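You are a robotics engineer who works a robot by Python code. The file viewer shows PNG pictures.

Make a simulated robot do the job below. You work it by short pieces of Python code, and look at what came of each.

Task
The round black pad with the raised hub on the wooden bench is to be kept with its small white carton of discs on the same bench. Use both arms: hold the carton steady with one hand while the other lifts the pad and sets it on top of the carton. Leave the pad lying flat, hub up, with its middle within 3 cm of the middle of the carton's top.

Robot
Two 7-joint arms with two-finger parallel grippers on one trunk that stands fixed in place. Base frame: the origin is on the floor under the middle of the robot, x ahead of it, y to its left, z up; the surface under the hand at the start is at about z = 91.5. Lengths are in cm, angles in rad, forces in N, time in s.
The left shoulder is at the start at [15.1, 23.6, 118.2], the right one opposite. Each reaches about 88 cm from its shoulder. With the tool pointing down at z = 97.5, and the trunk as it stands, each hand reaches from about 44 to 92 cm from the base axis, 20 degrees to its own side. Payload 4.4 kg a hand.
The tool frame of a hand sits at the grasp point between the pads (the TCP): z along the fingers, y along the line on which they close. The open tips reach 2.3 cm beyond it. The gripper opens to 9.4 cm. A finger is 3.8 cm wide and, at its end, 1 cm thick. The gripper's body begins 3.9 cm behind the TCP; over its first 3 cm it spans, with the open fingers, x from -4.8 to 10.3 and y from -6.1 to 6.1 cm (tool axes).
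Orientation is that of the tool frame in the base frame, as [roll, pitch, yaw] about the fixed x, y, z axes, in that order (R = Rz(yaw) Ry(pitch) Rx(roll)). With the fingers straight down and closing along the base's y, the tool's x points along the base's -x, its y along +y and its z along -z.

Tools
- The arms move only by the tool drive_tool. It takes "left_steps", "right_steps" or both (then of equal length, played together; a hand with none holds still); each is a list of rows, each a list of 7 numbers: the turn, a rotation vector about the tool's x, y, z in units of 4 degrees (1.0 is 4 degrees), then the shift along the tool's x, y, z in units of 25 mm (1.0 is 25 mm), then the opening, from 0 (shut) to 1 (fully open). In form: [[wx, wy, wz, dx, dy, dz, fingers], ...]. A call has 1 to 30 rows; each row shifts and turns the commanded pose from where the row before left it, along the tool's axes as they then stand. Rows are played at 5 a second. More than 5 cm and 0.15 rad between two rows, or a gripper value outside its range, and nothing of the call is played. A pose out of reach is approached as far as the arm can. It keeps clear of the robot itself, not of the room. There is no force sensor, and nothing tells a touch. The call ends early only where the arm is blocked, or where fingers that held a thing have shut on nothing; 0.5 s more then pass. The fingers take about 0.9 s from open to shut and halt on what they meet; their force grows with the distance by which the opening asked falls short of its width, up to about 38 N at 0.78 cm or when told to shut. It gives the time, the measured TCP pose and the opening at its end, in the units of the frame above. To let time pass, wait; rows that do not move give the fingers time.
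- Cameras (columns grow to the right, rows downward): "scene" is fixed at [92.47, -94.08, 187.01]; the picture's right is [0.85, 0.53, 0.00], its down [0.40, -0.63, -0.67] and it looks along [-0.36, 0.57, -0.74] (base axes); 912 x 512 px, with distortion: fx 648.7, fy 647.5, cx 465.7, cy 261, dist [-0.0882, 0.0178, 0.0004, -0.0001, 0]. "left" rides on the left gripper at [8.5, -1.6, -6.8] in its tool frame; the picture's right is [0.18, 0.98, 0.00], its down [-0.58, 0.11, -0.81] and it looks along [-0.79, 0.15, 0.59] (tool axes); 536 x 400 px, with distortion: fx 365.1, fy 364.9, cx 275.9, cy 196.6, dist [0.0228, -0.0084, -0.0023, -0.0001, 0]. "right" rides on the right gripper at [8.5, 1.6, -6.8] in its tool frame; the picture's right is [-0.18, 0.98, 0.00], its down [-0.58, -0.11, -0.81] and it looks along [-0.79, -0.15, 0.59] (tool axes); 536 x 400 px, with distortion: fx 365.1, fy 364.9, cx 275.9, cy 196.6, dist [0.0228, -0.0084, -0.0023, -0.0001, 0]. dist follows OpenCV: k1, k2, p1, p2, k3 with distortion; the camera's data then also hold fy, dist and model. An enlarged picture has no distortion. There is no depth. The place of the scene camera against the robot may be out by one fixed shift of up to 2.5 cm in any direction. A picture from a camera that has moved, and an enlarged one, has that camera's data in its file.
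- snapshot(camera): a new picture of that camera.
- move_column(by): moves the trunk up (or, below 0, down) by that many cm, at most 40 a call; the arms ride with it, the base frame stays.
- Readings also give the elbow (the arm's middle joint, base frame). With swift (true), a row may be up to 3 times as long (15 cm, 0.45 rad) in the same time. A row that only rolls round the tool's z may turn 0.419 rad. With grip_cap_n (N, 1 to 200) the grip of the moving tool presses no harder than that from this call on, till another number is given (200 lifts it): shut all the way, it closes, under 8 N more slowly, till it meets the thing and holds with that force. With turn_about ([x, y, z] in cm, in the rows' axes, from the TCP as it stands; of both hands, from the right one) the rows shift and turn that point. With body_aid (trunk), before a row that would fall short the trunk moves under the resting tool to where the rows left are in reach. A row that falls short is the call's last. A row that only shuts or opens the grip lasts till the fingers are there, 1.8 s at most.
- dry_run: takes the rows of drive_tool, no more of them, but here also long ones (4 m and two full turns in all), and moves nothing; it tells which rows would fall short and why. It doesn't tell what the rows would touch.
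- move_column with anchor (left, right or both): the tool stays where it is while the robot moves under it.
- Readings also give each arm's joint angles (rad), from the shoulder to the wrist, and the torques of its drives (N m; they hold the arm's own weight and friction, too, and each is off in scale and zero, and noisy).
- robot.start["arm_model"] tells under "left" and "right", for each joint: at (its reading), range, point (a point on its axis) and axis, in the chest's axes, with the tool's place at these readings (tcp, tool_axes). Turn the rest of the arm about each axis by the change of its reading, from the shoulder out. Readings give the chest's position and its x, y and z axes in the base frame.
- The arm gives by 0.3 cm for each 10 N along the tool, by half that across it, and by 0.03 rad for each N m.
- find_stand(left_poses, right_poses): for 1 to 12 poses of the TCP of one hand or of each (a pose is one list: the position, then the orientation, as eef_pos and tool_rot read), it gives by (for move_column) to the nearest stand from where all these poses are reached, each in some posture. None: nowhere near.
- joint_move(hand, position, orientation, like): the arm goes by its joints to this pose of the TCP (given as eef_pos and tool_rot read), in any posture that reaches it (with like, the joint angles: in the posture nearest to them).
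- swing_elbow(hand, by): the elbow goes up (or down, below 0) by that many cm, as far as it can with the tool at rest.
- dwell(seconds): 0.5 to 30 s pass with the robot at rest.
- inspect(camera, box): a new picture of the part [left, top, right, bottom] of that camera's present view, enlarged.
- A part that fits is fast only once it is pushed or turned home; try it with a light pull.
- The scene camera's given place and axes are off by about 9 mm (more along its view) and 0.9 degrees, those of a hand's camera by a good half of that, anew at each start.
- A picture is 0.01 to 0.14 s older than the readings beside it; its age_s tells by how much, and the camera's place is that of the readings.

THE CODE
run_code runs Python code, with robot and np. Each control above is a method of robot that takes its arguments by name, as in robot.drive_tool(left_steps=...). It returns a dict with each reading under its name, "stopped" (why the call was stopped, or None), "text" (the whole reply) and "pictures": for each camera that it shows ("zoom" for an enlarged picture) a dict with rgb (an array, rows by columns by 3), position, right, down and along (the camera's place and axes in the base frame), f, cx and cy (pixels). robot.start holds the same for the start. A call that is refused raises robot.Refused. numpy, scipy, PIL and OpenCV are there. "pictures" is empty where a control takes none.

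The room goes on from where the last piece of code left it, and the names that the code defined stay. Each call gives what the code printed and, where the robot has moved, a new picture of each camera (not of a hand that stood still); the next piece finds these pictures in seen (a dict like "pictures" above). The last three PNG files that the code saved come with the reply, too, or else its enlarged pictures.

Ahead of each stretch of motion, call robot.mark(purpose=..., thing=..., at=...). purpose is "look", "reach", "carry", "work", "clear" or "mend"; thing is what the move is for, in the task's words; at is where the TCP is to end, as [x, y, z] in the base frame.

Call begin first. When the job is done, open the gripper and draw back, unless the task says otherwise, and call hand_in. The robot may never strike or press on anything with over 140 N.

Request:
begin()

```text
The code runs in /workdir/runs/start0.
time_s: 0.0
left_eef_pos: [56.33, -1.85, 117.98]
left_tool_rot: [-3.141, -0.001, 3.141]
left_finger_gap: 9.4
left_joint angles: [1.88, 0.675, -0.974, 1.752, -1.396, 1.873, -1.618]
left_joint torques: [27.02, 6.12, 12.47, -1.99, 0.26, 0.25, 0.22]
left_elbow: [51.48, 30.7, 123.29]
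right_eef_pos: [39.55, -52.38, 118.86]
right_tool_rot: [-3.141, 0.002, 3.139]
right_finger_gap: 9.39
right_joint angles: [0.897, 2.552, -0.815, 2.077, 2.327, -1.257, -0.031]
right_joint torques: [5.49, 17.52, 6.31, -7.8, -0.11, -0.06, -0.1]
right_elbow: [6.13, -48.88, 143.85]
trunk travel left (down, up): [-17.6, 21.3]
chest position: [10.36, 0.05, 116.88]
chest axes: [[0.9582, 0.0, -0.2863], [0.0, 1.0, 0.0], [0.2863, 0.0, 0.9582]]
at 0 s; pictures: scene, right, left
```

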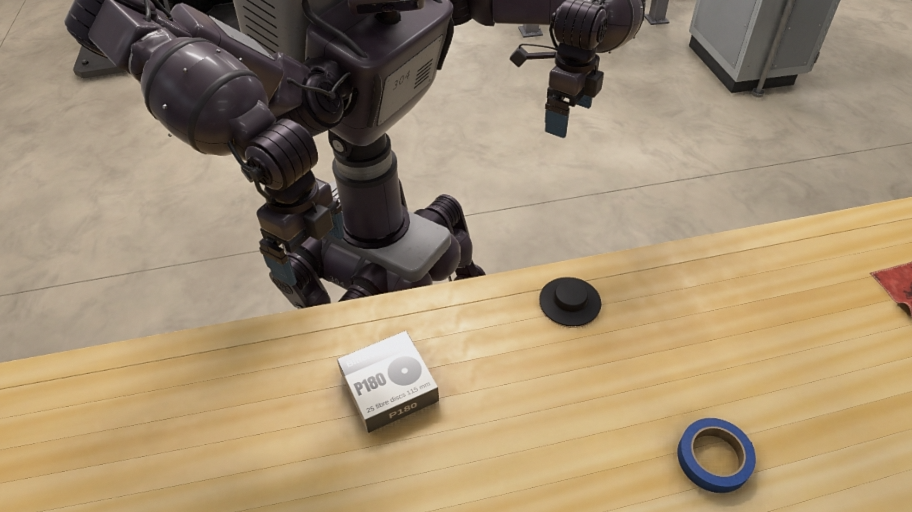

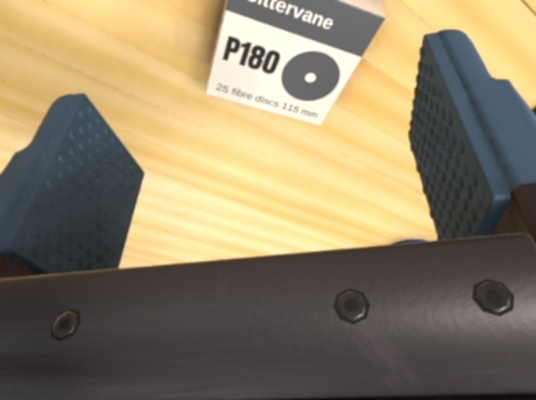

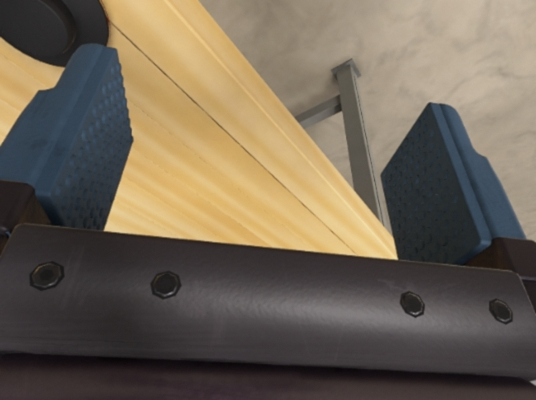

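```python
import cv2
from PIL import Image
S=robot.start
print(S.keys())
for k,p in S['pictures'].items():
    print(k,{a:b for a,b in p.items() if a!='rgb'})
print(S['arm_model'])
z1=robot.inspect(camera='scene',box=[320,320,460,440])
z2=robot.inspect(camera='scene',box=[520,260,620,340])
for z in (z1,z2):
    p=z['pictures']['zoom']; print(p['rgb'].shape,{a:b for a,b in p.items() if a!='rgb'})
```

```text
dict_keys(['stopped', 'text', 'time_s', 'left_eef_pos', 'left_tool_rot', 'left_finger_gap', 'left_joint angles', 'left_joint torques', 'left_elbow', 'right_eef_pos', 'right_tool_rot', 'right_finger_gap', 'right_joint angles', 'right_joint torques', 'right_elbow', 'trunk travel left (down, up)', 'chest position', 'chest axes', 'pictures', 'arm_model'])
scene {'position': array([ 92.47, -94.08, 187.01]), 'right': array([0.8454, 0.5342, 0.    ]), 'down': array([ 0.3957, -0.6262, -0.6718]), 'along': array([-0.3588,  0.5679, -0.7408]), 'f': 648.7, 'cx': 465.7, 'cy': 261.0, 'fy': 647.5, 'dist': array([-0.0882,  0.0178,  0.0004, -0.0001,  0.    ]), 'model': 'radial', 'age_s': 0.044}
right {'position': array([ 30.8 , -50.76, 125.68]), 'right': array([ 0.1855,  0.9826, -0.0014]), 'down': array([ 0.58  , -0.1083,  0.8073]), 'along': array([ 0.7931, -0.1506, -0.5901]), 'f': 365.1, 'cx': 275.9, 'cy': 196.6, 'fy': 364.9, 'dist': array([ 0.0228, -0.0084, -0.0023, -0.0001,  0.    ]), 'model': 'radial', 'age_s': 0.021}
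left {'position': array([ 47.9 ,  -3.58, 124.84]), 'right': array([-0.1847,  0.9828,  0.0018]), 'down': array([0.5817, 0.1079, 0.8062]), 'along': array([ 0.7921,  0.1499, -0.5916]), 'f': 365.1, 'cx': 275.9, 'cy': 196.6, 'fy': 364.9, 'dist': array([ 0.0228, -0.0084, -0.0023, -0.0001,  0.    ]), 'model': 'radial', 'age_s': 0.044}
{'left': {'at': [1.87955, 0.67614, -0.97372, 1.75196, -1.39661, 1.87326, -1.61722], 'range': [[-1.15192, 2.96706], [-0.40143, 2.56563], [-2.56563, 2.56563], [0.03491, 2.51327], [-2.86234, 2.86234], [-2.00713, 2.00713], [-3.00197, 3.00197]], 'point': [[2.0, 17.08, 0.0], [4.08, 23.64, 2.72], [14.03, 26.64, 6.97], [37.63, 30.73, 18.07], [39.99, 20.5, 22.76], [38.98, -1.91, 29.77], [40.56, -1.91, 24.5]], 'axis': [[0.0, -0.9553, -0.2955], [-0.3038, -0.2816, 0.9102], [-0.8861, -0.2674, -0.3785], [0.448, -0.2852, -0.8473], [0.0429, 0.9535, -0.2982], [0.9571, 0.0464, 0.2859], [-0.2862, 0.0001, 0.9582]], 'slides': [False, False, False, False, False, False, False], 'tcp': [43.62, -1.92, 14.25], 'tool_axes': [[-0.9582, 0.0, -0.2862], [0.0001, 1.0, -0.0001], [0.2862, -0.0001, -0.9582]]}, 'right': {'at': [0.8964, 2.55219, -0.81437, 2.07712, 2.32652, -1.25734, -0.03142], 'range': [[-1.15192, 2.96706], [-0.40143, 2.56563], [-2.56563, 2.56563], [0.03491, 2.51327], [-2.86234, 2.86234], [-2.00713, 2.00713], [-3.00197, 3.00197]], 'point': [[2.0, -17.08, 0.0], [3.71, -24.24, 0.78], [-1.82, -31.26, 7.58], [-11.96, -48.88, 24.43], [-0.94, -51.55, 26.34], [22.55, -52.3, 25.83], [24.13, -52.31, 20.56]], 'axis': [[0.0, -0.9553, 0.2955], [-0.6244, -0.2308, -0.7462], [-0.492, -0.6257, 0.6053], [0.0377, 0.6793, 0.7329], [0.9993, -0.0319, -0.0219], [-0.0321, -0.9995, -0.0078], [0.2876, -0.0018, -0.9577]], 'slides': [False, False, False, False, False, False, False], 'tcp': [27.21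, -52.33, 10.32], 'tool_axes': [[-0.9577, 0.0016, -0.2877], [0.0021, 1.0, -0.0012], [0.2876, -0.0018, -0.9577]]}}
(514, 912, 3) {'position': array([ 92.47, -94.08, 187.01]), 'right': array([0.8454, 0.5342, 0.    ]), 'down': array([ 0.3957, -0.6262, -0.6718]), 'along': array([-0.3588,  0.5679, -0.7408]), 'f': 2728.6, 'cx': 777.8, 'cy': -248.7, 'age_s': 0.044}
(514, 912, 3) {'position': array([ 92.47, -94.08, 187.01]), 'right': array([0.8454, 0.5342, 0.    ]), 'down': array([ 0.3957, -0.6262, -0.6718]), 'along': array([-0.3588,  0.5679, -0.7408]), 'f': 4129.7, 'cx': -211.2, 'cy': 6.6, 'age_s': 0.044}
at 0 s; pictures: 002_zoom.png, 003_zoom.png
```

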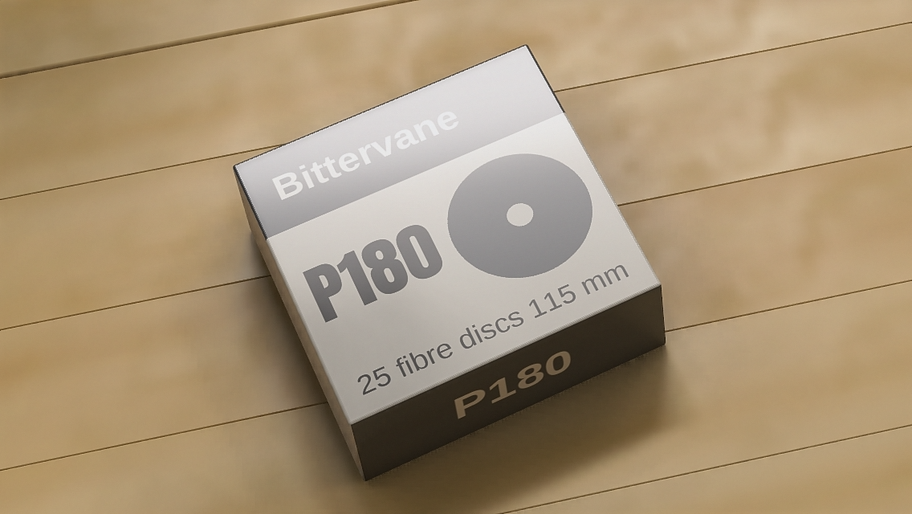

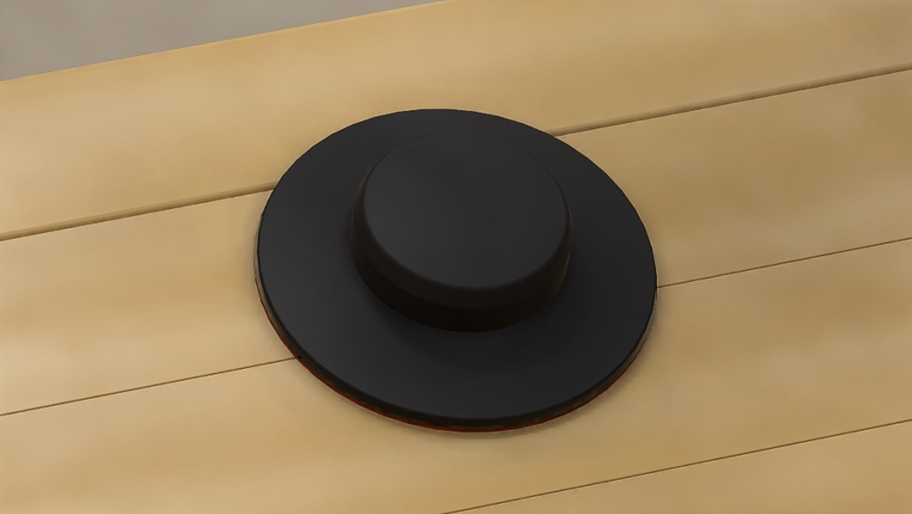

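```python
def ray(p,uv):
    u,v=uv
    if 'dist' in p and p.get('dist') is not None:
        K=np.array([[p['f'],0,p['cx']],[0,p.get('fy',p['f']),p['cy']],[0,0,1]])
        x,y=cv2.undistortPoints(np.array([[[u,v]]],float),K,np.array(p['dist'])).ravel()
    else:
        x=(u-p['cx'])/p['f'];y=(v-p['cy'])/p['f']
    d=np.array(p['along'])+x*np.array(p['right'])+y*np.array(p['down'])
    return np.array(p['position'],float),d/np.linalg.norm(d)
def onz(p,uv,z):
    o,d=ray(p,uv);return o+d*(z-o[2])/d[2]
def proj(p,P):
    q=np.atleast_2d(np.array(P,float))-np.array(p['position'])
    c=np.stack([q@np.array(p['right']),q@np.array(p['down']),q@np.array(p['along'])],1)
    K=np.array([[p['f'],0,p['cx']],[0,p.get('fy',p['f']),p['cy']],[0,0,1]])
    d=np.array(p['dist']) if p.get('dist') is not None else np.zeros(5)
    return cv2.projectPoints(c,np.zeros(3),np.zeros(3),K,d)[0].reshape(-1,2)
def tri(rs):
    A=np.zeros((3,3));b=np.zeros(3)
    for o,d in rs:
        M=np.eye(3)-np.outer(d,d);A+=M;b+=M@o
    P=np.linalg.solve(A,b)
    return P,[np.linalg.norm(np.cross(P-o,d)) for o,d in rs]
np.set_printoptions(precision=2,suppress=True)
Z1=z1['pictures']['zoom'];Z2=z2['pictures']['zoom']
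for uv in [(366,480),(665,344)]: print('bot',onz(Z1,uv,91.5))
for h in (3,4,5):
    c=np.array([onz(Z1,uv,91.5+h) for uv in [(234,166),(527,44),(661,284),(351,424)]])
    print(h,c,c.mean(0),[np.linalg.norm(c[i]-c[i-1]) for i in range(4)])
print('pad')
for uv in [(255,262),(657,280),(440,108),(475,430)]: print(onz(Z2,uv,92))
z3=robot.inspect(camera='right',box=[180,0,400,150])
z4=robot.inspect(camera='left',box=[0,0,150,110])
Z3=z3['pictures']['zoom'];Z4=z4['pictures']['zoom']
```

```text
bot [ 52.96 -60.86  91.5 ]
bot [ 59.32 -49.94  91.5 ]
3 [[ 41.2  -53.88  94.5 ]
 [ 47.62 -42.68  94.5 ]
 [ 58.76 -49.23  94.5 ]
 [ 52.31 -60.4   94.5 ]] [ 49.97 -51.55  94.5 ] [np.float64(12.884070219683018), np.float64(12.911362559228209), np.float64(12.91653390896413), np.float64(12.905614177631787)]
4 [[ 41.75 -54.32  95.5 ]
 [ 48.11 -43.24  95.5 ]
 [ 59.12 -49.71  95.5 ]
 [ 52.75 -60.77  95.5 ]] [ 50.43 -52.01  95.5 ] [np.float64(12.74479803051771), np.float64(12.771795349637587), np.float64(12.776910798933171), np.float64(12.766109105989452)]
5 [[ 42.31 -54.75  96.5 ]
 [ 48.59 -43.79  96.5 ]
 [ 59.49 -50.19  96.5 ]
 [ 53.18 -61.13  96.5 ]] [ 50.89 -52.47  96.5 ] [np.float64(12.605525841352389), np.float64(12.632228140046976), np.float64(12.637287688902216), np.float64(12.626604034347125)]
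pad
[ 63.46 -22.49  92.  ]
[ 73.73 -16.8   92.  ]
[ 65.4  -14.19  92.  ]
[ 71.61 -24.56  92.  ]
at 0 s; pictures: 004_zoom.png, 005_zoom.png
```

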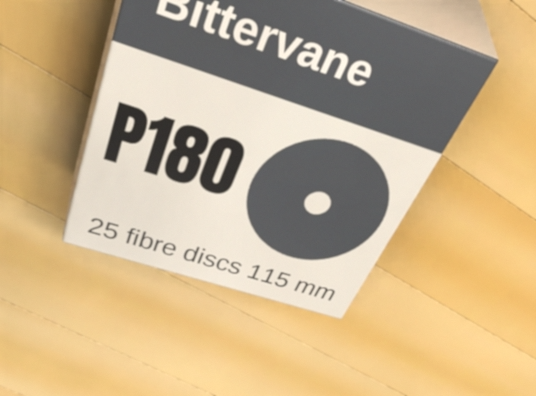

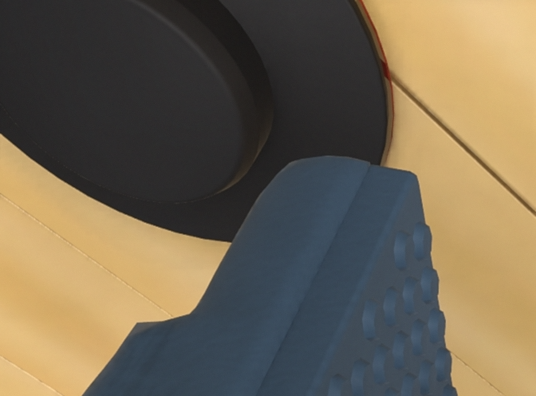

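```python
pairs={'B':((527,44),(497,60)),'C':((661,284),(342,318)),'D':((351,424),(64,240)),'hole':((520,214.5),(317.5,203)),'sL':((268,239),(112,41)),'sR':((565,112),(443,153))}
for k,(a,b) in pairs.items():
    print(k,tri([ray(Z1,a),ray(Z3,b)]), onz(Z3,b,96), onz(Z1,a,96))
for h in (95,96,97):
    c=[onz(Z3,pairs[k][1],h) for k in 'BCD']; print(h,c,np.linalg.norm(c[0]-c[1]),np.linalg.norm(c[2]-c[1]))
def circ(P):
    P=np.array(P)[:,:2];A=np.c_[2*P,np.ones(len(P))];s=np.linalg.lstsq(A,(P**2).sum(1),rcond=None)[0]
    r=np.sqrt(s[2]+s[0]**2+s[1]**2);return s[:2],round(r,2),np.round(np.std(np.linalg.norm(P-s[:2],axis=1)),3)
rimS=[(257,250),(275,185),(330,133),(435,108),(550,134),(620,190),(655,265),(640,335),(570,400),(480,419),(380,402),(300,348)]
hubtopS=[(364,205),(380,163),(455,131),(530,150),(567,215),(545,265),(480,290),(410,273)]
hubbotS=[(349,240),(368,287),(410,318),(470,332),(530,316),(565,275)]
rimL=[(352,0),(375,50),(387,110),(382,160),(230,241),(150,228),(80,195),(0,135)]
hubtopL=[(140,0),(200,50),(240,110),(243,160),(215,195),(160,203),(100,190)]
hubbotL=[(222,0),(255,50),(272,105),(262,150),(235,185)]
for z in (91.5,92,92.5):print(z,'rim',circ([onz(Z2,u,z) for u in rimS]),circ([onz(Z4,u,z) for u in rimL]))
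for z in (92,92.5,93):print(z,'hubbot',circ([onz(Z2,u,z) for u in hubbotS]),circ([onz(Z4,u,z) for u in hubbotL]))
for z in (93.5,94,94.5,95):print(z,'hubtop',circ([onz(Z2,u,z) for u in hubtopS]),circ([onz(Z4,u,z) for u in hubtopL]))
```

```text
B (array([ 48.27, -44.29,  96.03]), [np.float64(0.7020253384940635), np.float64(0.7020253384940646)]) [ 47.94 -44.96  96.  ] [ 48.35 -43.52  96.  ]
C (array([ 59.14, -50.59,  95.93]), [np.float64(0.6447785557348593), np.float64(0.6447785557348733)]) [ 58.67 -51.16  96.  ] [ 59.31 -49.95  96.  ]
D (array([ 52.68, -61.43,  95.99]), [np.float64(0.5606985823981158), np.float64(0.5606985823981233)]) [ 52.34 -61.89  96.  ] [ 52.96 -60.95  96.  ]
hole (array([ 52.78, -51.  ,  96.09]), [np.float64(0.6392029379092552), np.float64(0.6392029379092715)]) [ 52.48 -51.56  96.  ] [ 52.92 -50.31  96.  ]
sL (array([ 45.14, -57.04,  96.24]), [np.float64(0.5989132803120277), np.float64(0.5989132803120278)]) [ 44.91 -57.59  96.  ] [ 45.32 -56.43  96.  ]
sR (array([ 51.52, -46.14,  96.02]), [np.float64(0.6555630253228667), np.float64(0.6555630253228554)]) [ 51.17 -46.75  96.  ] [ 51.61 -45.43  96.  ]
95 [array([ 48.52, -44.76,  95.  ]), array([ 59.61, -51.17,  95.  ]), array([ 53.07, -62.26,  95.  ])] 12.812161705620506 12.874991161361836
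96 [array([ 47.94, -44.96,  96.  ]), array([ 58.67, -51.16,  96.  ]), array([ 52.34, -61.89,  96.  ])] 12.394555391877986 12.455336951408713
97 [array([ 47.36, -45.15,  97.  ]), array([ 57.73, -51.15,  97.  ]), array([ 51.62, -61.51,  97.  ])] 11.976949078135469 12.035682741455592
91.5 rim (array([ 68.25, -18.84]), np.float64(5.87), np.float64(0.031)) (array([ 68.71, -21.31]), np.float64(5.75), np.float64(0.047))
92 rim (array([ 68.38, -19.24]), np.float64(5.84), np.float64(0.031)) (array([ 68.4 , -21.04]), np.float64(5.66), np.float64(0.046))
92.5 rim (array([ 68.5 , -19.63]), np.float64(5.81), np.float64(0.031)) (array([ 68.08, -20.78]), np.float64(5.58), np.float64(0.046))
92 hubbot (array([ 68.23, -18.73]), np.float64(3.21), np.float64(0.01)) (array([ 68.86, -22.34]), np.float64(4.01), np.float64(0.03))
92.5 hubbot (array([ 68.36, -19.13]), np.float64(3.19), np.float64(0.01)) (array([ 68.54, -22.05]), np.float64(3.95), np.float64(0.03))
93 hubbot (array([ 68.48, -19.52]), np.float64(3.18), np.float64(0.01)) (array([ 68.22, -21.77]), np.float64(3.89), np.float64(0.029))
93.5 hubtop (array([ 68.2 , -18.55]), np.float64(2.99), np.float64(0.059)) (array([ 68.95, -21.51]), np.float64(3.0), np.float64(0.03))
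94 hubtop (array([ 68.33, -18.96]), np.float64(2.98), np.float64(0.059)) (array([ 68.61, -21.22]), np.float64(2.95), np.float64(0.03))
94.5 hubtop (array([ 68.46, -19.36]), np.float64(2.96), np.float64(0.058)) (array([ 68.28, -20.94]), np.float64(2.91), np.float64(0.029))
95 hubtop (array([ 68.59, -19.76]), np.float64(2.95), np.float64(0.058)) (array([ 67.94, -20.65]), np.float64(2.86), np.float64(0.029))
at 0 s; pictures: none, as the robot has not moved
```

```python
from scipy.spatial.transform import Rotation as Rot
def toolR(az,tilt,cam_up=True):
    # fingers point along azimuth az (deg), tilted from straight down by tilt (deg); closing axis horizontal
    a=np.radians(az);t=np.radians(tilt)
    o=np.array([np.cos(a),np.sin(a),0]);u=np.array([0,0,1.])
    z=o*np.sin(t)-u*np.cos(t); x=o*np.cos(t)+u*np.sin(t)
    if not cam_up:x=-x
    return np.stack([x,np.cross(z,x),z],1)
def pose(P,R): return [float(v) for v in P]+[float(v) for v in Rot.from_matrix(R).as_euler('xyz')]
for tilt in (0,20,30,35,40,45,50,60):
    r=robot.find_stand(left_poses=[pose([50.3,-53.1,100],toolR(-66,tilt))])
    print(tilt,r['text'])
Sc=S['pictures']['scene']
print('edge',[onz(Sc,uv,91.5) for uv in [(0,362),(300,309),(500,273),(912,197)]])
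```

```text
0 by: None
20 by: None
30 by: None
35 by: None
40 by: None
45 by: None
50 by: None
60 by: None
edge [array([-11.99, -86.91,  91.5 ]), array([ 26.47, -47.72,  91.5 ]), array([ 53.57, -19.96,  91.5 ]), array([121.96,  50.48,  91.5 ])]
at 0 s; pictures: scene
```

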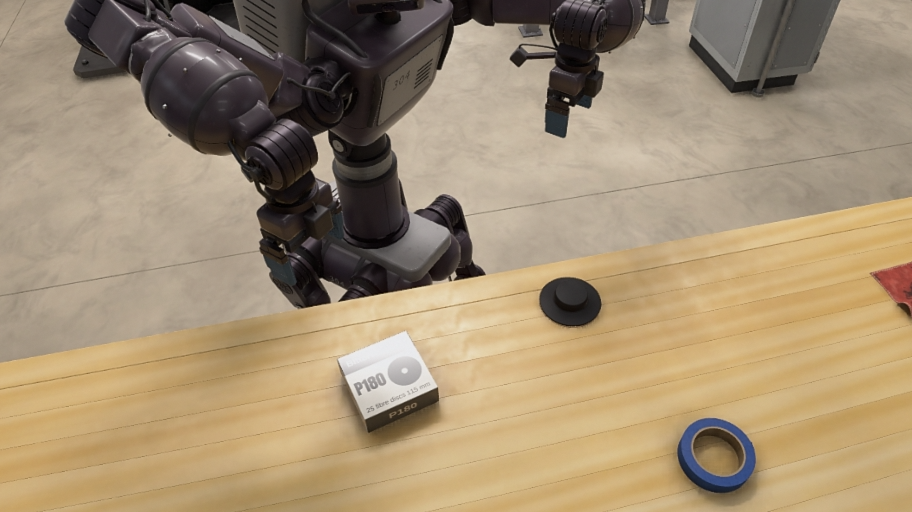

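```python
import time
def fs(hand,P,R):
    r=robot.find_stand(**{hand+'_poses':[pose(P,R)]});return r.get('by')
t0=time.time()
print('right pad',fs('right',[68.2,-20.6,95.5],toolR(0,0,False)),'left pad',fs('left',[68.2,-20.6,95.5],toolR(0,0,False)),time.time()-t0)
for P in ([48,-45,97],[50,-40,99],[52,-35,99],[55,-30,99]):
    for az in (-90,-65,-40):
        print(P,az,[(t,fs('left',P,toolR(az,t))) for t in (0,30,45,60,75)])
print(time.time()-t0)
```

```text
right pad 0.0 left pad -10.0 0.11288952827453613
[48, -45, 97] -90 [(0, None), (30, None), (45, None), (60, None), (75, 0.0)]
[48, -45, 97] -65 [(0, None), (30, None), (45, None), (60, None), (75, None)]
[48, -45, 97] -40 [(0, None), (30, None), (45, None), (60, None), (75, None)]
[50, -40, 99] -90 [(0, None), (30, None), (45, 0.0), (60, -10.0), (75, -10.0)]
[50, -40, 99] -65 [(0, None), (30, None), (45, 0.0), (60, 0.0), (75, -10.0)]
[50, -40, 99] -40 [(0, None), (30, None), (45, None), (60, None), (75, None)]
[52, -35, 99] -90 [(0, None), (30, 0.0), (45, -10.0), (60, -10.0), (75, -10.0)]
[52, -35, 99] -65 [(0, None), (30, 0.0), (45, 0.0), (60, 0.0), (75, 0.0)]
[52, -35, 99] -40 [(0, None), (30, None), (45, -10.0), (60, 0.0), (75, 0.0)]
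[55, -30, 99] -90 [(0, None), (30, -10.0), (45, -10.0), (60, 0.0), (75, 0.0)]
[55, -30, 99] -65 [(0, None), (30, -10.0), (45, 0.0), (60, 0.0), (75, 0.0)]
[55, -30, 99] -40 [(0, None), (30, -10.0), (45, 0.0), (60, 0.0), (75, 0.0)]
3.723554849624634
at 0 s; pictures: scene
```

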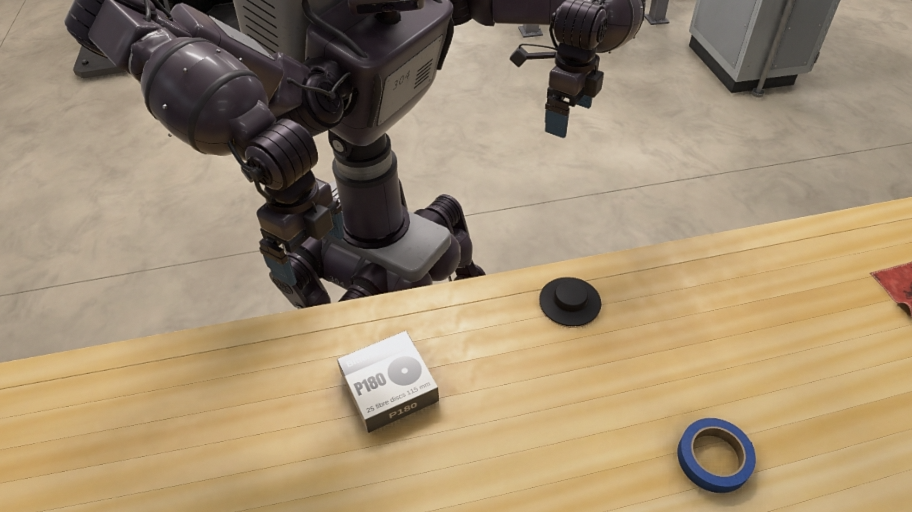

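```python
from scipy.optimize import least_squares, minimize
AM=S['arm_model']
CP=np.array(S['chest position']);CA=np.array(S['chest axes']).T  # columns = axes
def fk(hand,q,CP=CP,CA=CA):
    m=AM[hand];R=np.eye(3);t=np.zeros(3);pts=[];axs=[]
    for i in range(7):
        a=np.array(m['axis'][i]);a=a/np.linalg.norm(a);p=np.array(m['point'][i])
        pts.append(CP+CA@(R@p+t));axs.append(CA@R@a)
        Ri=Rot.from_rotvec(a*(q[i]-m['at'][i])).as_matrix();ti=p-Ri@p
        t=R@ti+t;R=R@Ri
    P=CP+CA@(R@np.array(m['tcp'])+t);RR=CA@R@np.array(m['tool_axes']).T
    return P,RR,np.array(pts),np.array(axs)
for h in ('left','right'):
    P,R,pts,axs=fk(h,S[h+'_joint angles']);print(P,R,pts,axs,sep='\n')
def ik(hand,P,R,q0,margin=0.03,w=0.002,**k):
    rg=np.array(AM[hand]['range'])
    q0=np.clip(q0,rg[:,0]+margin+1e-4,rg[:,1]-margin-1e-4)
    def f(q):
        p,r,_,_=fk(hand,q,**k)
        return np.r_[p-P,20*Rot.from_matrix(r.T@R).as_rotvec(),w*(q-q0)]
    s=least_squares(f,q0,bounds=(rg[:,0]+margin,rg[:,1]-margin))
    return s.x,np.linalg.norm(s.fun[:6])
qL=np.array(S['left_joint angles']);qR=np.array(S['right_joint angles'])
for az in (-120,-105,-90,-75,-60):
  for t in (45,60,70,80):
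    q,e=ik('left',np.array([48,-45,97.5]),toolR(az,t),qL)
    print(az,t,q,round(e,2),fk('left',q)[2][3])
```

```text
[ 56.2   -1.92 118.04]
[[-1.  0. -0.]
 [ 0.  1. -0.]
 [ 0. -0. -1.]]
[[ 12.28  17.13 116.31]
 [ 15.05  23.69 118.32]
 [ 25.8   26.68 119.54]
 [ 51.6   30.73 123.43]
 [ 55.19  20.5  127.24]
 [ 56.2   -1.91 134.24]
 [ 56.2   -1.91 128.74]]
[[-0.08 -0.96 -0.28]
 [-0.03 -0.28  0.96]
 [-0.96 -0.27 -0.11]
 [ 0.19 -0.29 -0.94]
 [-0.04  0.95 -0.3 ]
 [ 1.    0.04 -0.  ]
 [ 0.    0.    1.  ]]
[ 39.39 -52.28 118.97]
[[-1.  0.  0.]
 [ 0.  1. -0.]
 [-0. -0. -1.]]
[[ 12.28 -17.03 116.31]
 [ 14.14 -24.19 116.57]
 [ 10.78 -31.21 124.66]
 [  5.89 -48.84 143.7 ]
 [ 16.99 -51.51 142.38]
 [ 39.36 -52.26 135.17]
 [ 39.36 -52.27 129.67]]
[[ 0.08 -0.96  0.28]
 [-0.81 -0.23 -0.54]
 [-0.3  -0.63  0.72]
 [ 0.25  0.68  0.69]
 [ 0.95 -0.03 -0.31]
 [-0.03 -1.    0.  ]
 [ 0.   -0.   -1.  ]]
-120 45 [ 1.83 -0.37 -1.08  0.56 -1.28  1.05 -1.02] 0.0 [ 40.39  -3.12 111.21]
-120 60 [ 1.66 -0.36 -0.92  0.63 -1.29  0.99 -1.16] 0.0 [ 40.77  -1.23 106.9 ]
-120 70 [ 1.59 -0.36 -0.87  0.62 -1.17  0.96 -1.3 ] 0.0 [ 40.39  -0.69 104.97]
-120 80 [ 1.55 -0.37 -0.88  0.58 -0.94  0.94 -1.5 ] 0.0 [ 39.92  -0.64 103.99]
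-105 45 [ 1.74 -0.29 -1.09  0.82 -1.6   0.9  -0.55] 0.0 [ 42.42  -0.3  108.97]
-105 60 [ 1.63 -0.24 -1.11  0.91 -1.45  0.68 -0.7 ] 0.0 [ 43.4    2.26 106.02]
-105 70 [ 1.51 -0.25 -1.02  0.93 -1.39  0.62 -0.89] 0.0 [ 42.33   3.05 102.58]
-105 80 [ 1.42 -0.27 -0.96  0.91 -1.22  0.58 -1.15] 0.0 [40.9   3.25 99.98]
-90 45 [ 1.64 -0.29 -1.03  0.96 -2.02  0.91 -0.11] 0.0 [ 42.16   0.56 106.33]
-90 60 [ 1.55 -0.23 -1.08  1.07 -2.03  0.64 -0.11] 0.0 [ 43.01   3.3  103.48]
-90 70 [ 1.95 -0.13 -1.67  1.1  -0.52 -0.04 -0.9 ] 0.0 [ 46.01   2.62 115.31]
-90 80 [ 1.69 -0.13 -1.45  1.1  -0.73 -0.03 -1.05] 0.0 [ 45.71   4.83 107.45]
-75 45 [ 1.61 -0.31 -1.03  1.03 -2.33  0.97  0.28] 0.0 [ 41.46   0.37 105.16]
-75 60 [ 1.33 -0.36 -0.89  1.15 -2.63  0.83  0.17] 0.0 [38.    1.77 97.84]
-75 70 [ 1.21 -0.37 -0.86  1.18 -2.72  0.67  0.1 ] 0.0 [35.91  2.44 94.92]
-75 80 [ 1.71 -0.15 -1.48  1.19 -0.23 -0.39 -1.48] 0.0 [ 45.45   4.26 107.75]
-60 45 [ 1.58 -0.36 -1.02  1.05 -2.6   1.08  0.6 ] 0.0 [ 40.04  -0.75 104.42]
-60 60 [ 1.52 -0.29 -1.13  1.17 -2.83  0.88  0.81] 0.0 [ 41.11   1.69 102.34]
-60 70 [ 2.32 -0.28 -1.95  1.19 -2.83  0.62  2.21] 0.85 [ 39.82  -4.19 123.93]
-60 80 [ 1.13 -0.37 -0.85  1.18 -2.83  0.5   0.17] 4.34 [34.62  3.08 93.17]
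at 0 s; pictures: none, as the robot has not moved
```

```python
def cur(r,h): return np.array(r[h+'_eef_pos'],float),Rot.from_euler('xyz',r[h+'_tool_rot']).as_matrix()
def rows_from(P0,R0,poses):
    out=[]
    for P,R,g in poses:
        w=Rot.from_matrix(R0.T@R).as_rotvec()/np.radians(4);d=R0.T@(np.array(P)-P0)/2.5
        out.append([float(v) for v in np.r_[w,d,g]]);P0,R0=np.array(P,float),R
    return out
PL,RL=cur(S,'left');PR,RR=cur(S,'right')
for az,t,P in [(-90,75,[48,-45,97.5]),(-105,60,[48,-45,98]),(-90,60,[48,-45,98]),(-105,70,[48,-45,98])]:
    r=robot.dry_run(left_steps=rows_from(PL,RL,[(np.array(P)+[0,0,4],toolR(az,t),0),(P,toolR(az,t),0)]))
    print(az,t,r['text'],'\n')
print(r.keys())
```

```text
-90 75 every row is in reach 

-105 60 left hand would fall short: row 1, 2 (row 1: the arm would meet the robot's body; short by 3.5 cm and 0.122 rad; no clear posture reaches the last pose from here; it does with the tool turned by [-0.401, -0.087, 0.314] rad about the base axes; with body_aid the robot looks for a place from which the rows are in reach) 

-90 60 left hand would fall short: row 1, 2 (row 1: the arm would meet the robot's body; short by 1.8 cm and 0.07 rad; no clear posture reaches the last pose from here; it does with the tool turned by [-0.262, 0.0, 0.0] rad about the base axes; with body_aid the robot looks for a place from which the rows are in reach) 

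-105 70 left hand would fall short: row 1, 2 (row 1: the arm would meet the robot's body; short by 2.8 cm and 0.105 rad; no clear posture reaches the last pose from here; it does with the tool turned by [-0.192, -0.017, 0.175] rad about the base axes; with body_aid the robot looks for a place from which the rows are in reach) 

dict_keys(['stopped', 'text', 'left hand would fall short', 'pictures'])
at 0 s; pictures: scene
```

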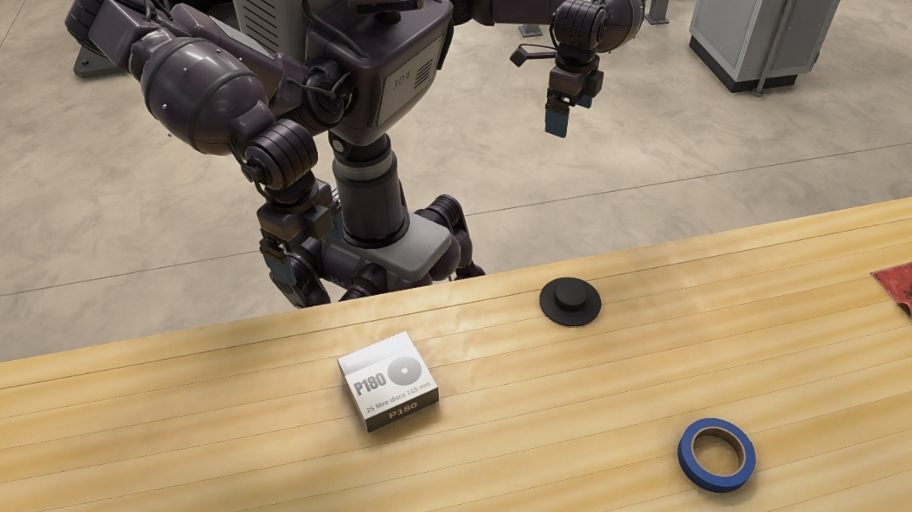

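```python
def in_tool(p,uv,P,R,y):
    o,d=ray(p,uv);o=R.T@(o-P);d=R.T@d
    return o+d*(y-o[1])/d[1]
pr=S['pictures']['right'];pl=S['pictures']['left']
for uv in [(82,95),(143,175),(120,265)]:print(in_tool(pr,uv,PR,RR,-4.7))
for uv in [(425,38),(410,137),(435,238),(500,205)]:print(in_tool(pr,uv,PR,RR,4.7))
for uv in [(115,48),(132,141),(105,230)]:print(in_tool(pl,uv,PL,RL,-4.7))
for uv in [(430,102),(381,176),(398,258),(482,245)]:print(in_tool(pl,uv,PL,RL,4.7))
for az in (-90,-82,-75):
  for t in (65,70,75,80):
    res=[]
    for y in (-44.5,-45.5,-46.5,-47.5):
        P=np.array([48.2,y,98.0])
        r=robot.dry_run(left_steps=rows_from(PL,RL,[(P+[0,12,5],toolR(az,t),0),(P+[0,0,2],toolR(az,t),0),(P,toolR(az,t),0)]),
            right_steps=rows_from(PR,RR,[([65,-50,116],RR,1)]*3))
        res.append('ok' if 'every row' in r['text'] else r['text'][27:130])
    print(az,t,res)
```

```text
[ 3.44 -4.7   1.2 ]
[ 0.01 -4.7   1.22]
[-0.1  -4.7  -2.11]
[2.27 4.7  3.02]
[-1.64  4.7   2.98]
[-2.19  4.7  -1.  ]
[ 2.38  4.7  -2.87]
[ 2.55 -4.7   1.58]
[-0.73 -4.7   1.56]
[-0.85 -4.7  -1.69]
[1.63 4.7  2.74]
[-2.22  4.7   2.73]
[-2.3   4.7  -0.96]
[ 1.56  4.7  -2.51]
-90 65 [" row 2, 3 (row 2: the arm would meet the robot's body; short by 0.5 cm and 0.0 rad; no clear posture re", " row 2, 3 (row 2: the arm would meet the robot's body; short by 1.5 cm and 0.0 rad; no clear posture re", " row 2, 3 (row 2: the arm would meet the robot's body; short by 2.1 cm and 0.0 rad; no clear posture re", " row 2, 3 (row 2: the arm would meet the robot's body; short by 3.2 cm and 0.0 rad; no clear posture re"]
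-90 70 ['ok', " row 2, 3 (row 2: the arm would meet the robot's body; short by 0.9 cm and 0.0 rad; no clear posture re", " row 2, 3 (row 2: the arm would meet the robot's body; short by 2.0 cm and 0.0 rad; no clear posture re", " row 2, 3 (row 2: the arm would meet the robot's body; short by 2.8 cm and 0.0 rad; no clear posture re"]
-90 75 ['ok', " row 2, 3 (row 2: the arm would meet the robot's body; short by 0.8 cm and 0.0 rad; no clear posture re", " row 2, 3 (row 2: the arm would meet the robot's body; short by 1.3 cm and 0.0 rad; no clear posture re", " row 2, 3 (row 2: the arm would meet the robot's body; short by 2.3 cm and 0.0 rad; no clear posture re"]
-90 80 ['ok', " row 3 (row 3: the arm would meet the robot's body; short by 1.0 cm and 0.0 rad; no clear posture reach", " row 2, 3 (row 2: the arm would meet the robot's body; short by 1.0 cm and 0.0 rad; no clear posture re", " row 2, 3 (row 2: the arm would meet the robot's body; short by 2.1 cm and 0.0 rad; no clear posture re"]
-82 65 [" row 2, 3 (row 2: the arm would meet the robot's body; short by 0.9 cm and 0.0 rad; no clear posture re", " row 2, 3 (row 2: the arm would meet the robot's body; short by 1.8 cm and 0.0 rad; no clear posture re", " row 2, 3 (row 2: the arm would meet the robot's body; short by 4.1 cm and 0.0 rad; no clear posture re", " row 2, 3 (row 2: the arm would meet the robot's body; short by 5.0 cm and 0.0 rad; no clear posture re"]
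-82 70 ['ok', " row 2, 3 (row 2: the arm would meet the robot's body; short by 1.0 cm and 0.0 rad; no clear posture re", " row 2, 3 (row 2: the arm would meet the robot's body; short by 1.9 cm and 0.0 rad; no clear posture re", " row 2, 3 (row 2: the arm would meet the robot's body; short by 2.8 cm and 0.0 rad; no clear posture re"]
-82 75 [" row 2 (row 2: the arm would meet the robot's body; short by 1.0 cm and 0.0 rad; no clear posture reach", " row 2, 3 (row 2: the arm would meet the robot's body; short by 1.8 cm and 0.0 rad; no clear posture re", " row 2, 3 (row 2: the arm would meet the robot's body; short by 2.7 cm and 0.0 rad; no clear posture re", " row 2, 3 (row 2: the arm would meet the robot's body; short by 4.1 cm and 0.0 rad; no clear posture re"]
-82 80 ['ok', " row 2, 3 (row 2: the arm would meet the robot's body; short by 0.9 cm and 0.0 rad; no clear posture re", " row 2, 3 (row 2: the arm would meet the robot's body; short by 2.1 cm and 0.0 rad; no clear posture re", " row 2, 3 (row 2: the arm would meet the robot's body; short by 2.9 cm and 0.0 rad; no clear posture re"]
-75 65 [" row 2, 3 (row 2: the arm would meet the robot's body; short by 1.0 cm and 0.0 rad; no clear posture re", " row 2, 3 (row 2: the arm would meet the robot's body; short by 1.9 cm and 0.0 rad; no clear posture re", " row 2, 3 (row 2: the arm would meet the robot's body; short by 2.8 cm and 0.0 rad; no clear posture re", " row 2, 3 (row 2: the arm would meet the robot's body; short by 3.7 cm and 0.0 rad; no clear posture re"]
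-75 70 [" row 3 (row 3: the arm would meet the robot's body; short by 0.8 cm and 0.0 rad; no clear posture reach", " row 2, 3 (row 2: the arm would meet the robot's body; short by 1.0 cm and 0.0 rad; no clear posture re", " row 2, 3 (row 2: the arm would meet the robot's body; short by 2.1 cm and 0.0 rad; no clear posture re", " row 2, 3 (row 2: the arm would meet the robot's body; short by 3.1 cm and 0.0 rad; no clear posture re"]
-75 75 [" row 2, 3 (row 2: the arm would meet the robot's body; short by 2.1 cm and 0.0 rad; no clear posture re", " row 2, 3 (row 2: the arm would meet the robot's body; short by 3.0 cm and 0.0 rad; no clear posture re", " row 2, 3 (row 2: the arm would meet the robot's body; short by 3.9 cm and 0.0 rad; no clear posture re", " row 2, 3 (row 2: the arm would meet the robot's body; short by 4.9 cm and 0.0 rad; no clear posture re"]
-75 80 ['ok', " row 2, 3 (row 2: the arm would meet the robot's body; short by 1.1 cm and 0.0 rad; no clear posture re", " row 2, 3 (row 2: the arm would meet the robot's body; short by 2.1 cm and 0.0 rad; no clear posture re", " row 2, 3 (row 2: the arm would meet the robot's body; short by 3.2 cm and 0.0 rad; no clear posture re"]
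at 0 s; pictures: scene
```

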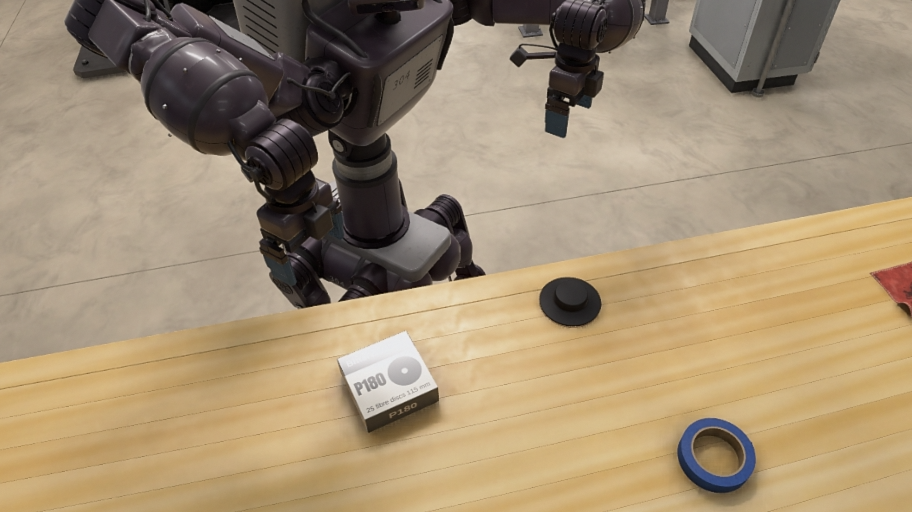

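```python
z5=robot.inspect(camera='scene',box=[490,0,660,150]);z6=robot.inspect(camera='scene',box=[200,110,380,300])
Z5=z5['pictures']['zoom'];Z6=z6['pictures']['zoom']
for Z,P,R in ((Z5,PL,RL),(Z6,PR,RR)):
    print(proj(Z,[P+R@np.array(v) for v in ([1.5,-5.7,2.3],[-1.5,-5.7,2.3],[1.5,4.7,2.3],[-1.5,4.7,2.3])]))
```

```text
[[354.85 489.48]
 [404.69 508.02]
 [439.75 394.04]
 [487.9  410.83]]
[[429.07 469.3 ]
 [470.89 492.44]
 [556.86 351.81]
 [597.56 372.22]]
at 0 s; pictures: 132_zoom.png, 133_zoom.png
```

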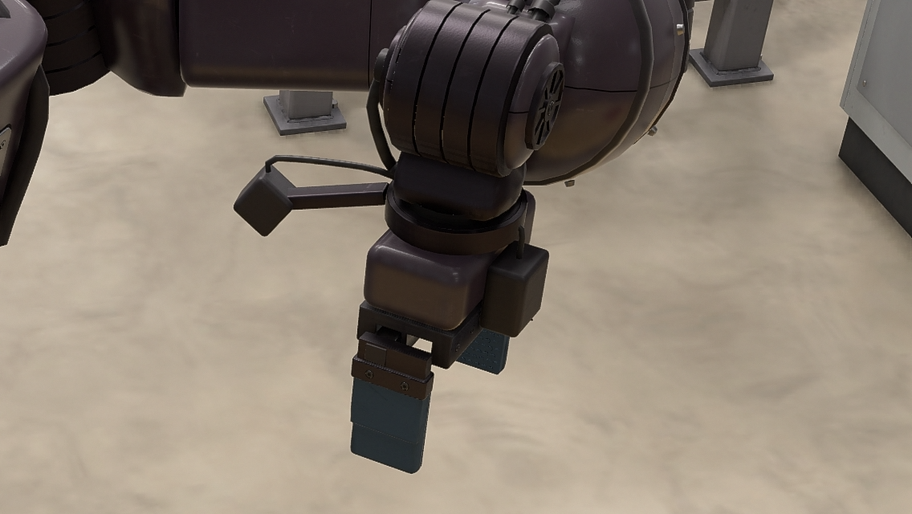

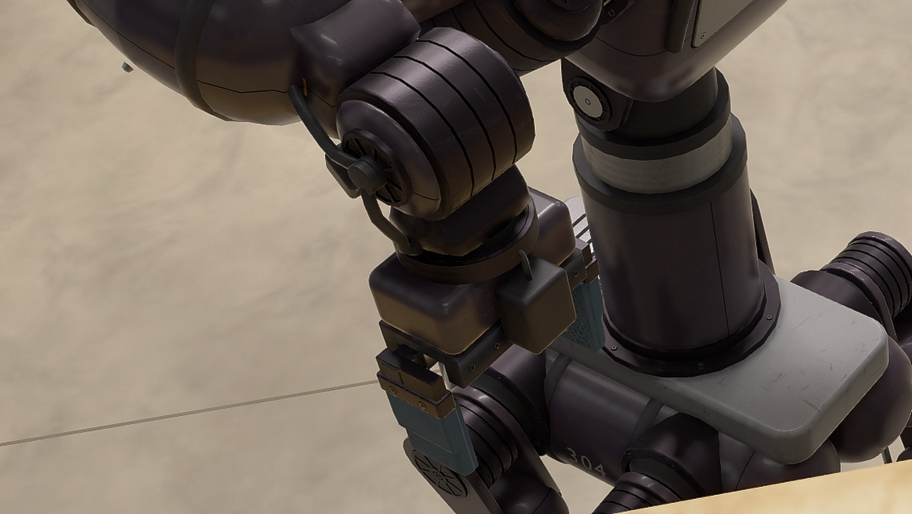

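```python
for y in (-45,-46,-47,-48):
  for az in (-100,-90,-80,-70):
    print(y,az,[(t,fs('left',[48.2,y,98.3],toolR(az,t))) for t in (55,65,70,75,80,85,90)])
r=robot.dry_run(left_steps=rows_from(PL,RL,[([48.2,-35,103],toolR(-90,78),0),([48.2,-46.5,98.3],toolR(-90,78),0)]),right_steps=rows_from(PR,RR,[([65,-50,116],RR,1)]*2))
print(r['text'])
```

```text
code10:4: UserWarning: Gimbal lock detected. Setting third angle to zero since it is not possible to uniquely determine all angles.
  print(y,az,[(t,fs('left',[48.2,y,98.3],toolR(az,t))) for t in (55,65,70,75,80,85,90)])
-45 -100 [(55, None), (65, None), (70, None), (75, None), (80, None), (85, None), (90, None)]
-45 -90 [(55, None), (65, None), (70, None), (75, 0.0), (80, 0.0), (85, 0.0), (90, None)]
-45 -80 [(55, None), (65, None), (70, None), (75, None), (80, 0.0), (85, 0.0), (90, None)]
-45 -70 [(55, None), (65, None), (70, None), (75, None), (80, None), (85, None), (90, None)]
-46 -100 [(55, None), (65, None), (70, None), (75, None), (80, None), (85, None), (90, None)]
-46 -90 [(55, None), (65, None), (70, None), (75, None), (80, None), (85, None), (90, None)]
-46 -80 [(55, None), (65, None), (70, None), (75, None), (80, None), (85, None), (90, None)]
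-46 -70 [(55, None), (65, None), (70, None), (75, None), (80, None), (85, None), (90, None)]
-47 -100 [(55, None), (65, None), (70, None), (75, None), (80, None), (85, None), (90, None)]
-47 -90 [(55, None), (65, None), (70, None), (75, None), (80, None), (85, None), (90, None)]
-47 -80 [(55, None), (65, None), (70, None), (75, None), (80, None), (85, None), (90, None)]
-47 -70 [(55, None), (65, None), (70, None), (75, None), (80, None), (85, None), (90, None)]
-48 -100 [(55, None), (65, None), (70, None), (75, None), (80, None), (85, None), (90, None)]
-48 -90 [(55, None), (65, None), (70, None), (75, None), (80, None), (85, None), (90, None)]
-48 -80 [(55, None), (65, None), (70, None), (75, None), (80, None), (85, None), (90, None)]
-48 -70 [(55, None), (65, None), (70, None), (75, None), (80, None), (85, None), (90, None)]
left hand would fall short: row 2 (row 2: the arm would meet the robot's body; short by 1.4 cm and 0.0 rad; no clear posture reaches the last pose from here; with body_aid the robot looks for a place from which the rows are in reach)
at 0 s; pictures: scene
```

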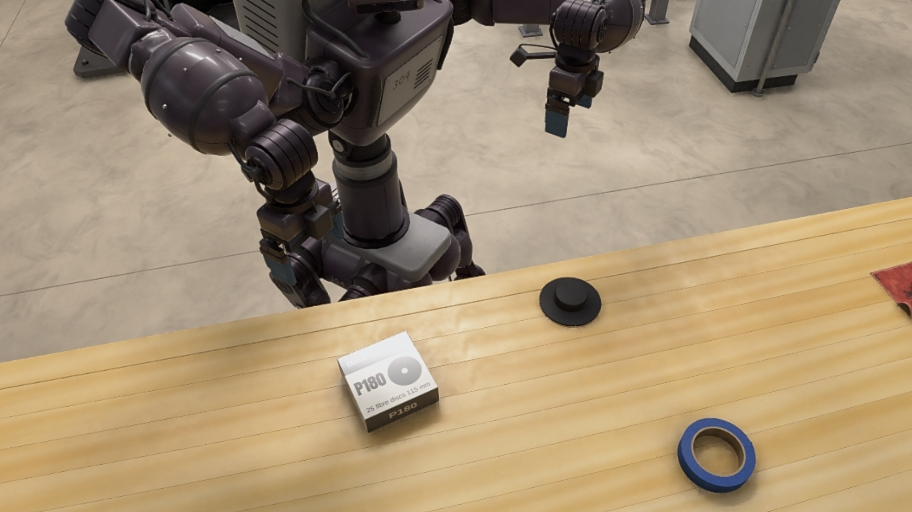

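```python
def save(name,img,s=1):
    im=Image.fromarray(np.asarray(img,dtype=np.uint8))
    if s!=1: im=im.resize((int(im.width*s),int(im.height*s)),Image.BICUBIC)
    im.save(name)
def bright(a,g=0.6): return (255*(a/255.)**g).astype(np.uint8)
FR1=robot.inspect(camera='right',box=[0,80,200,280])['pictures']['zoom']
FR2=robot.inspect(camera='right',box=[336,20,536,245])['pictures']['zoom']
FL1=robot.inspect(camera='left',box=[0,30,200,240])['pictures']['zoom']
FL2=robot.inspect(camera='left',box=[336,85,536,275])['pictures']['zoom']
print(FR1['rgb'].shape)
save('fr.png',bright(np.hstack([FR1['rgb'],FR2['rgb']])),1.5)
save('fl.png',bright(np.hstack([FL1['rgb'],FL2['rgb']])),1.5)
```

```text
(396, 536, 3)
at 0 s; pictures: fr.png, fl.png
```

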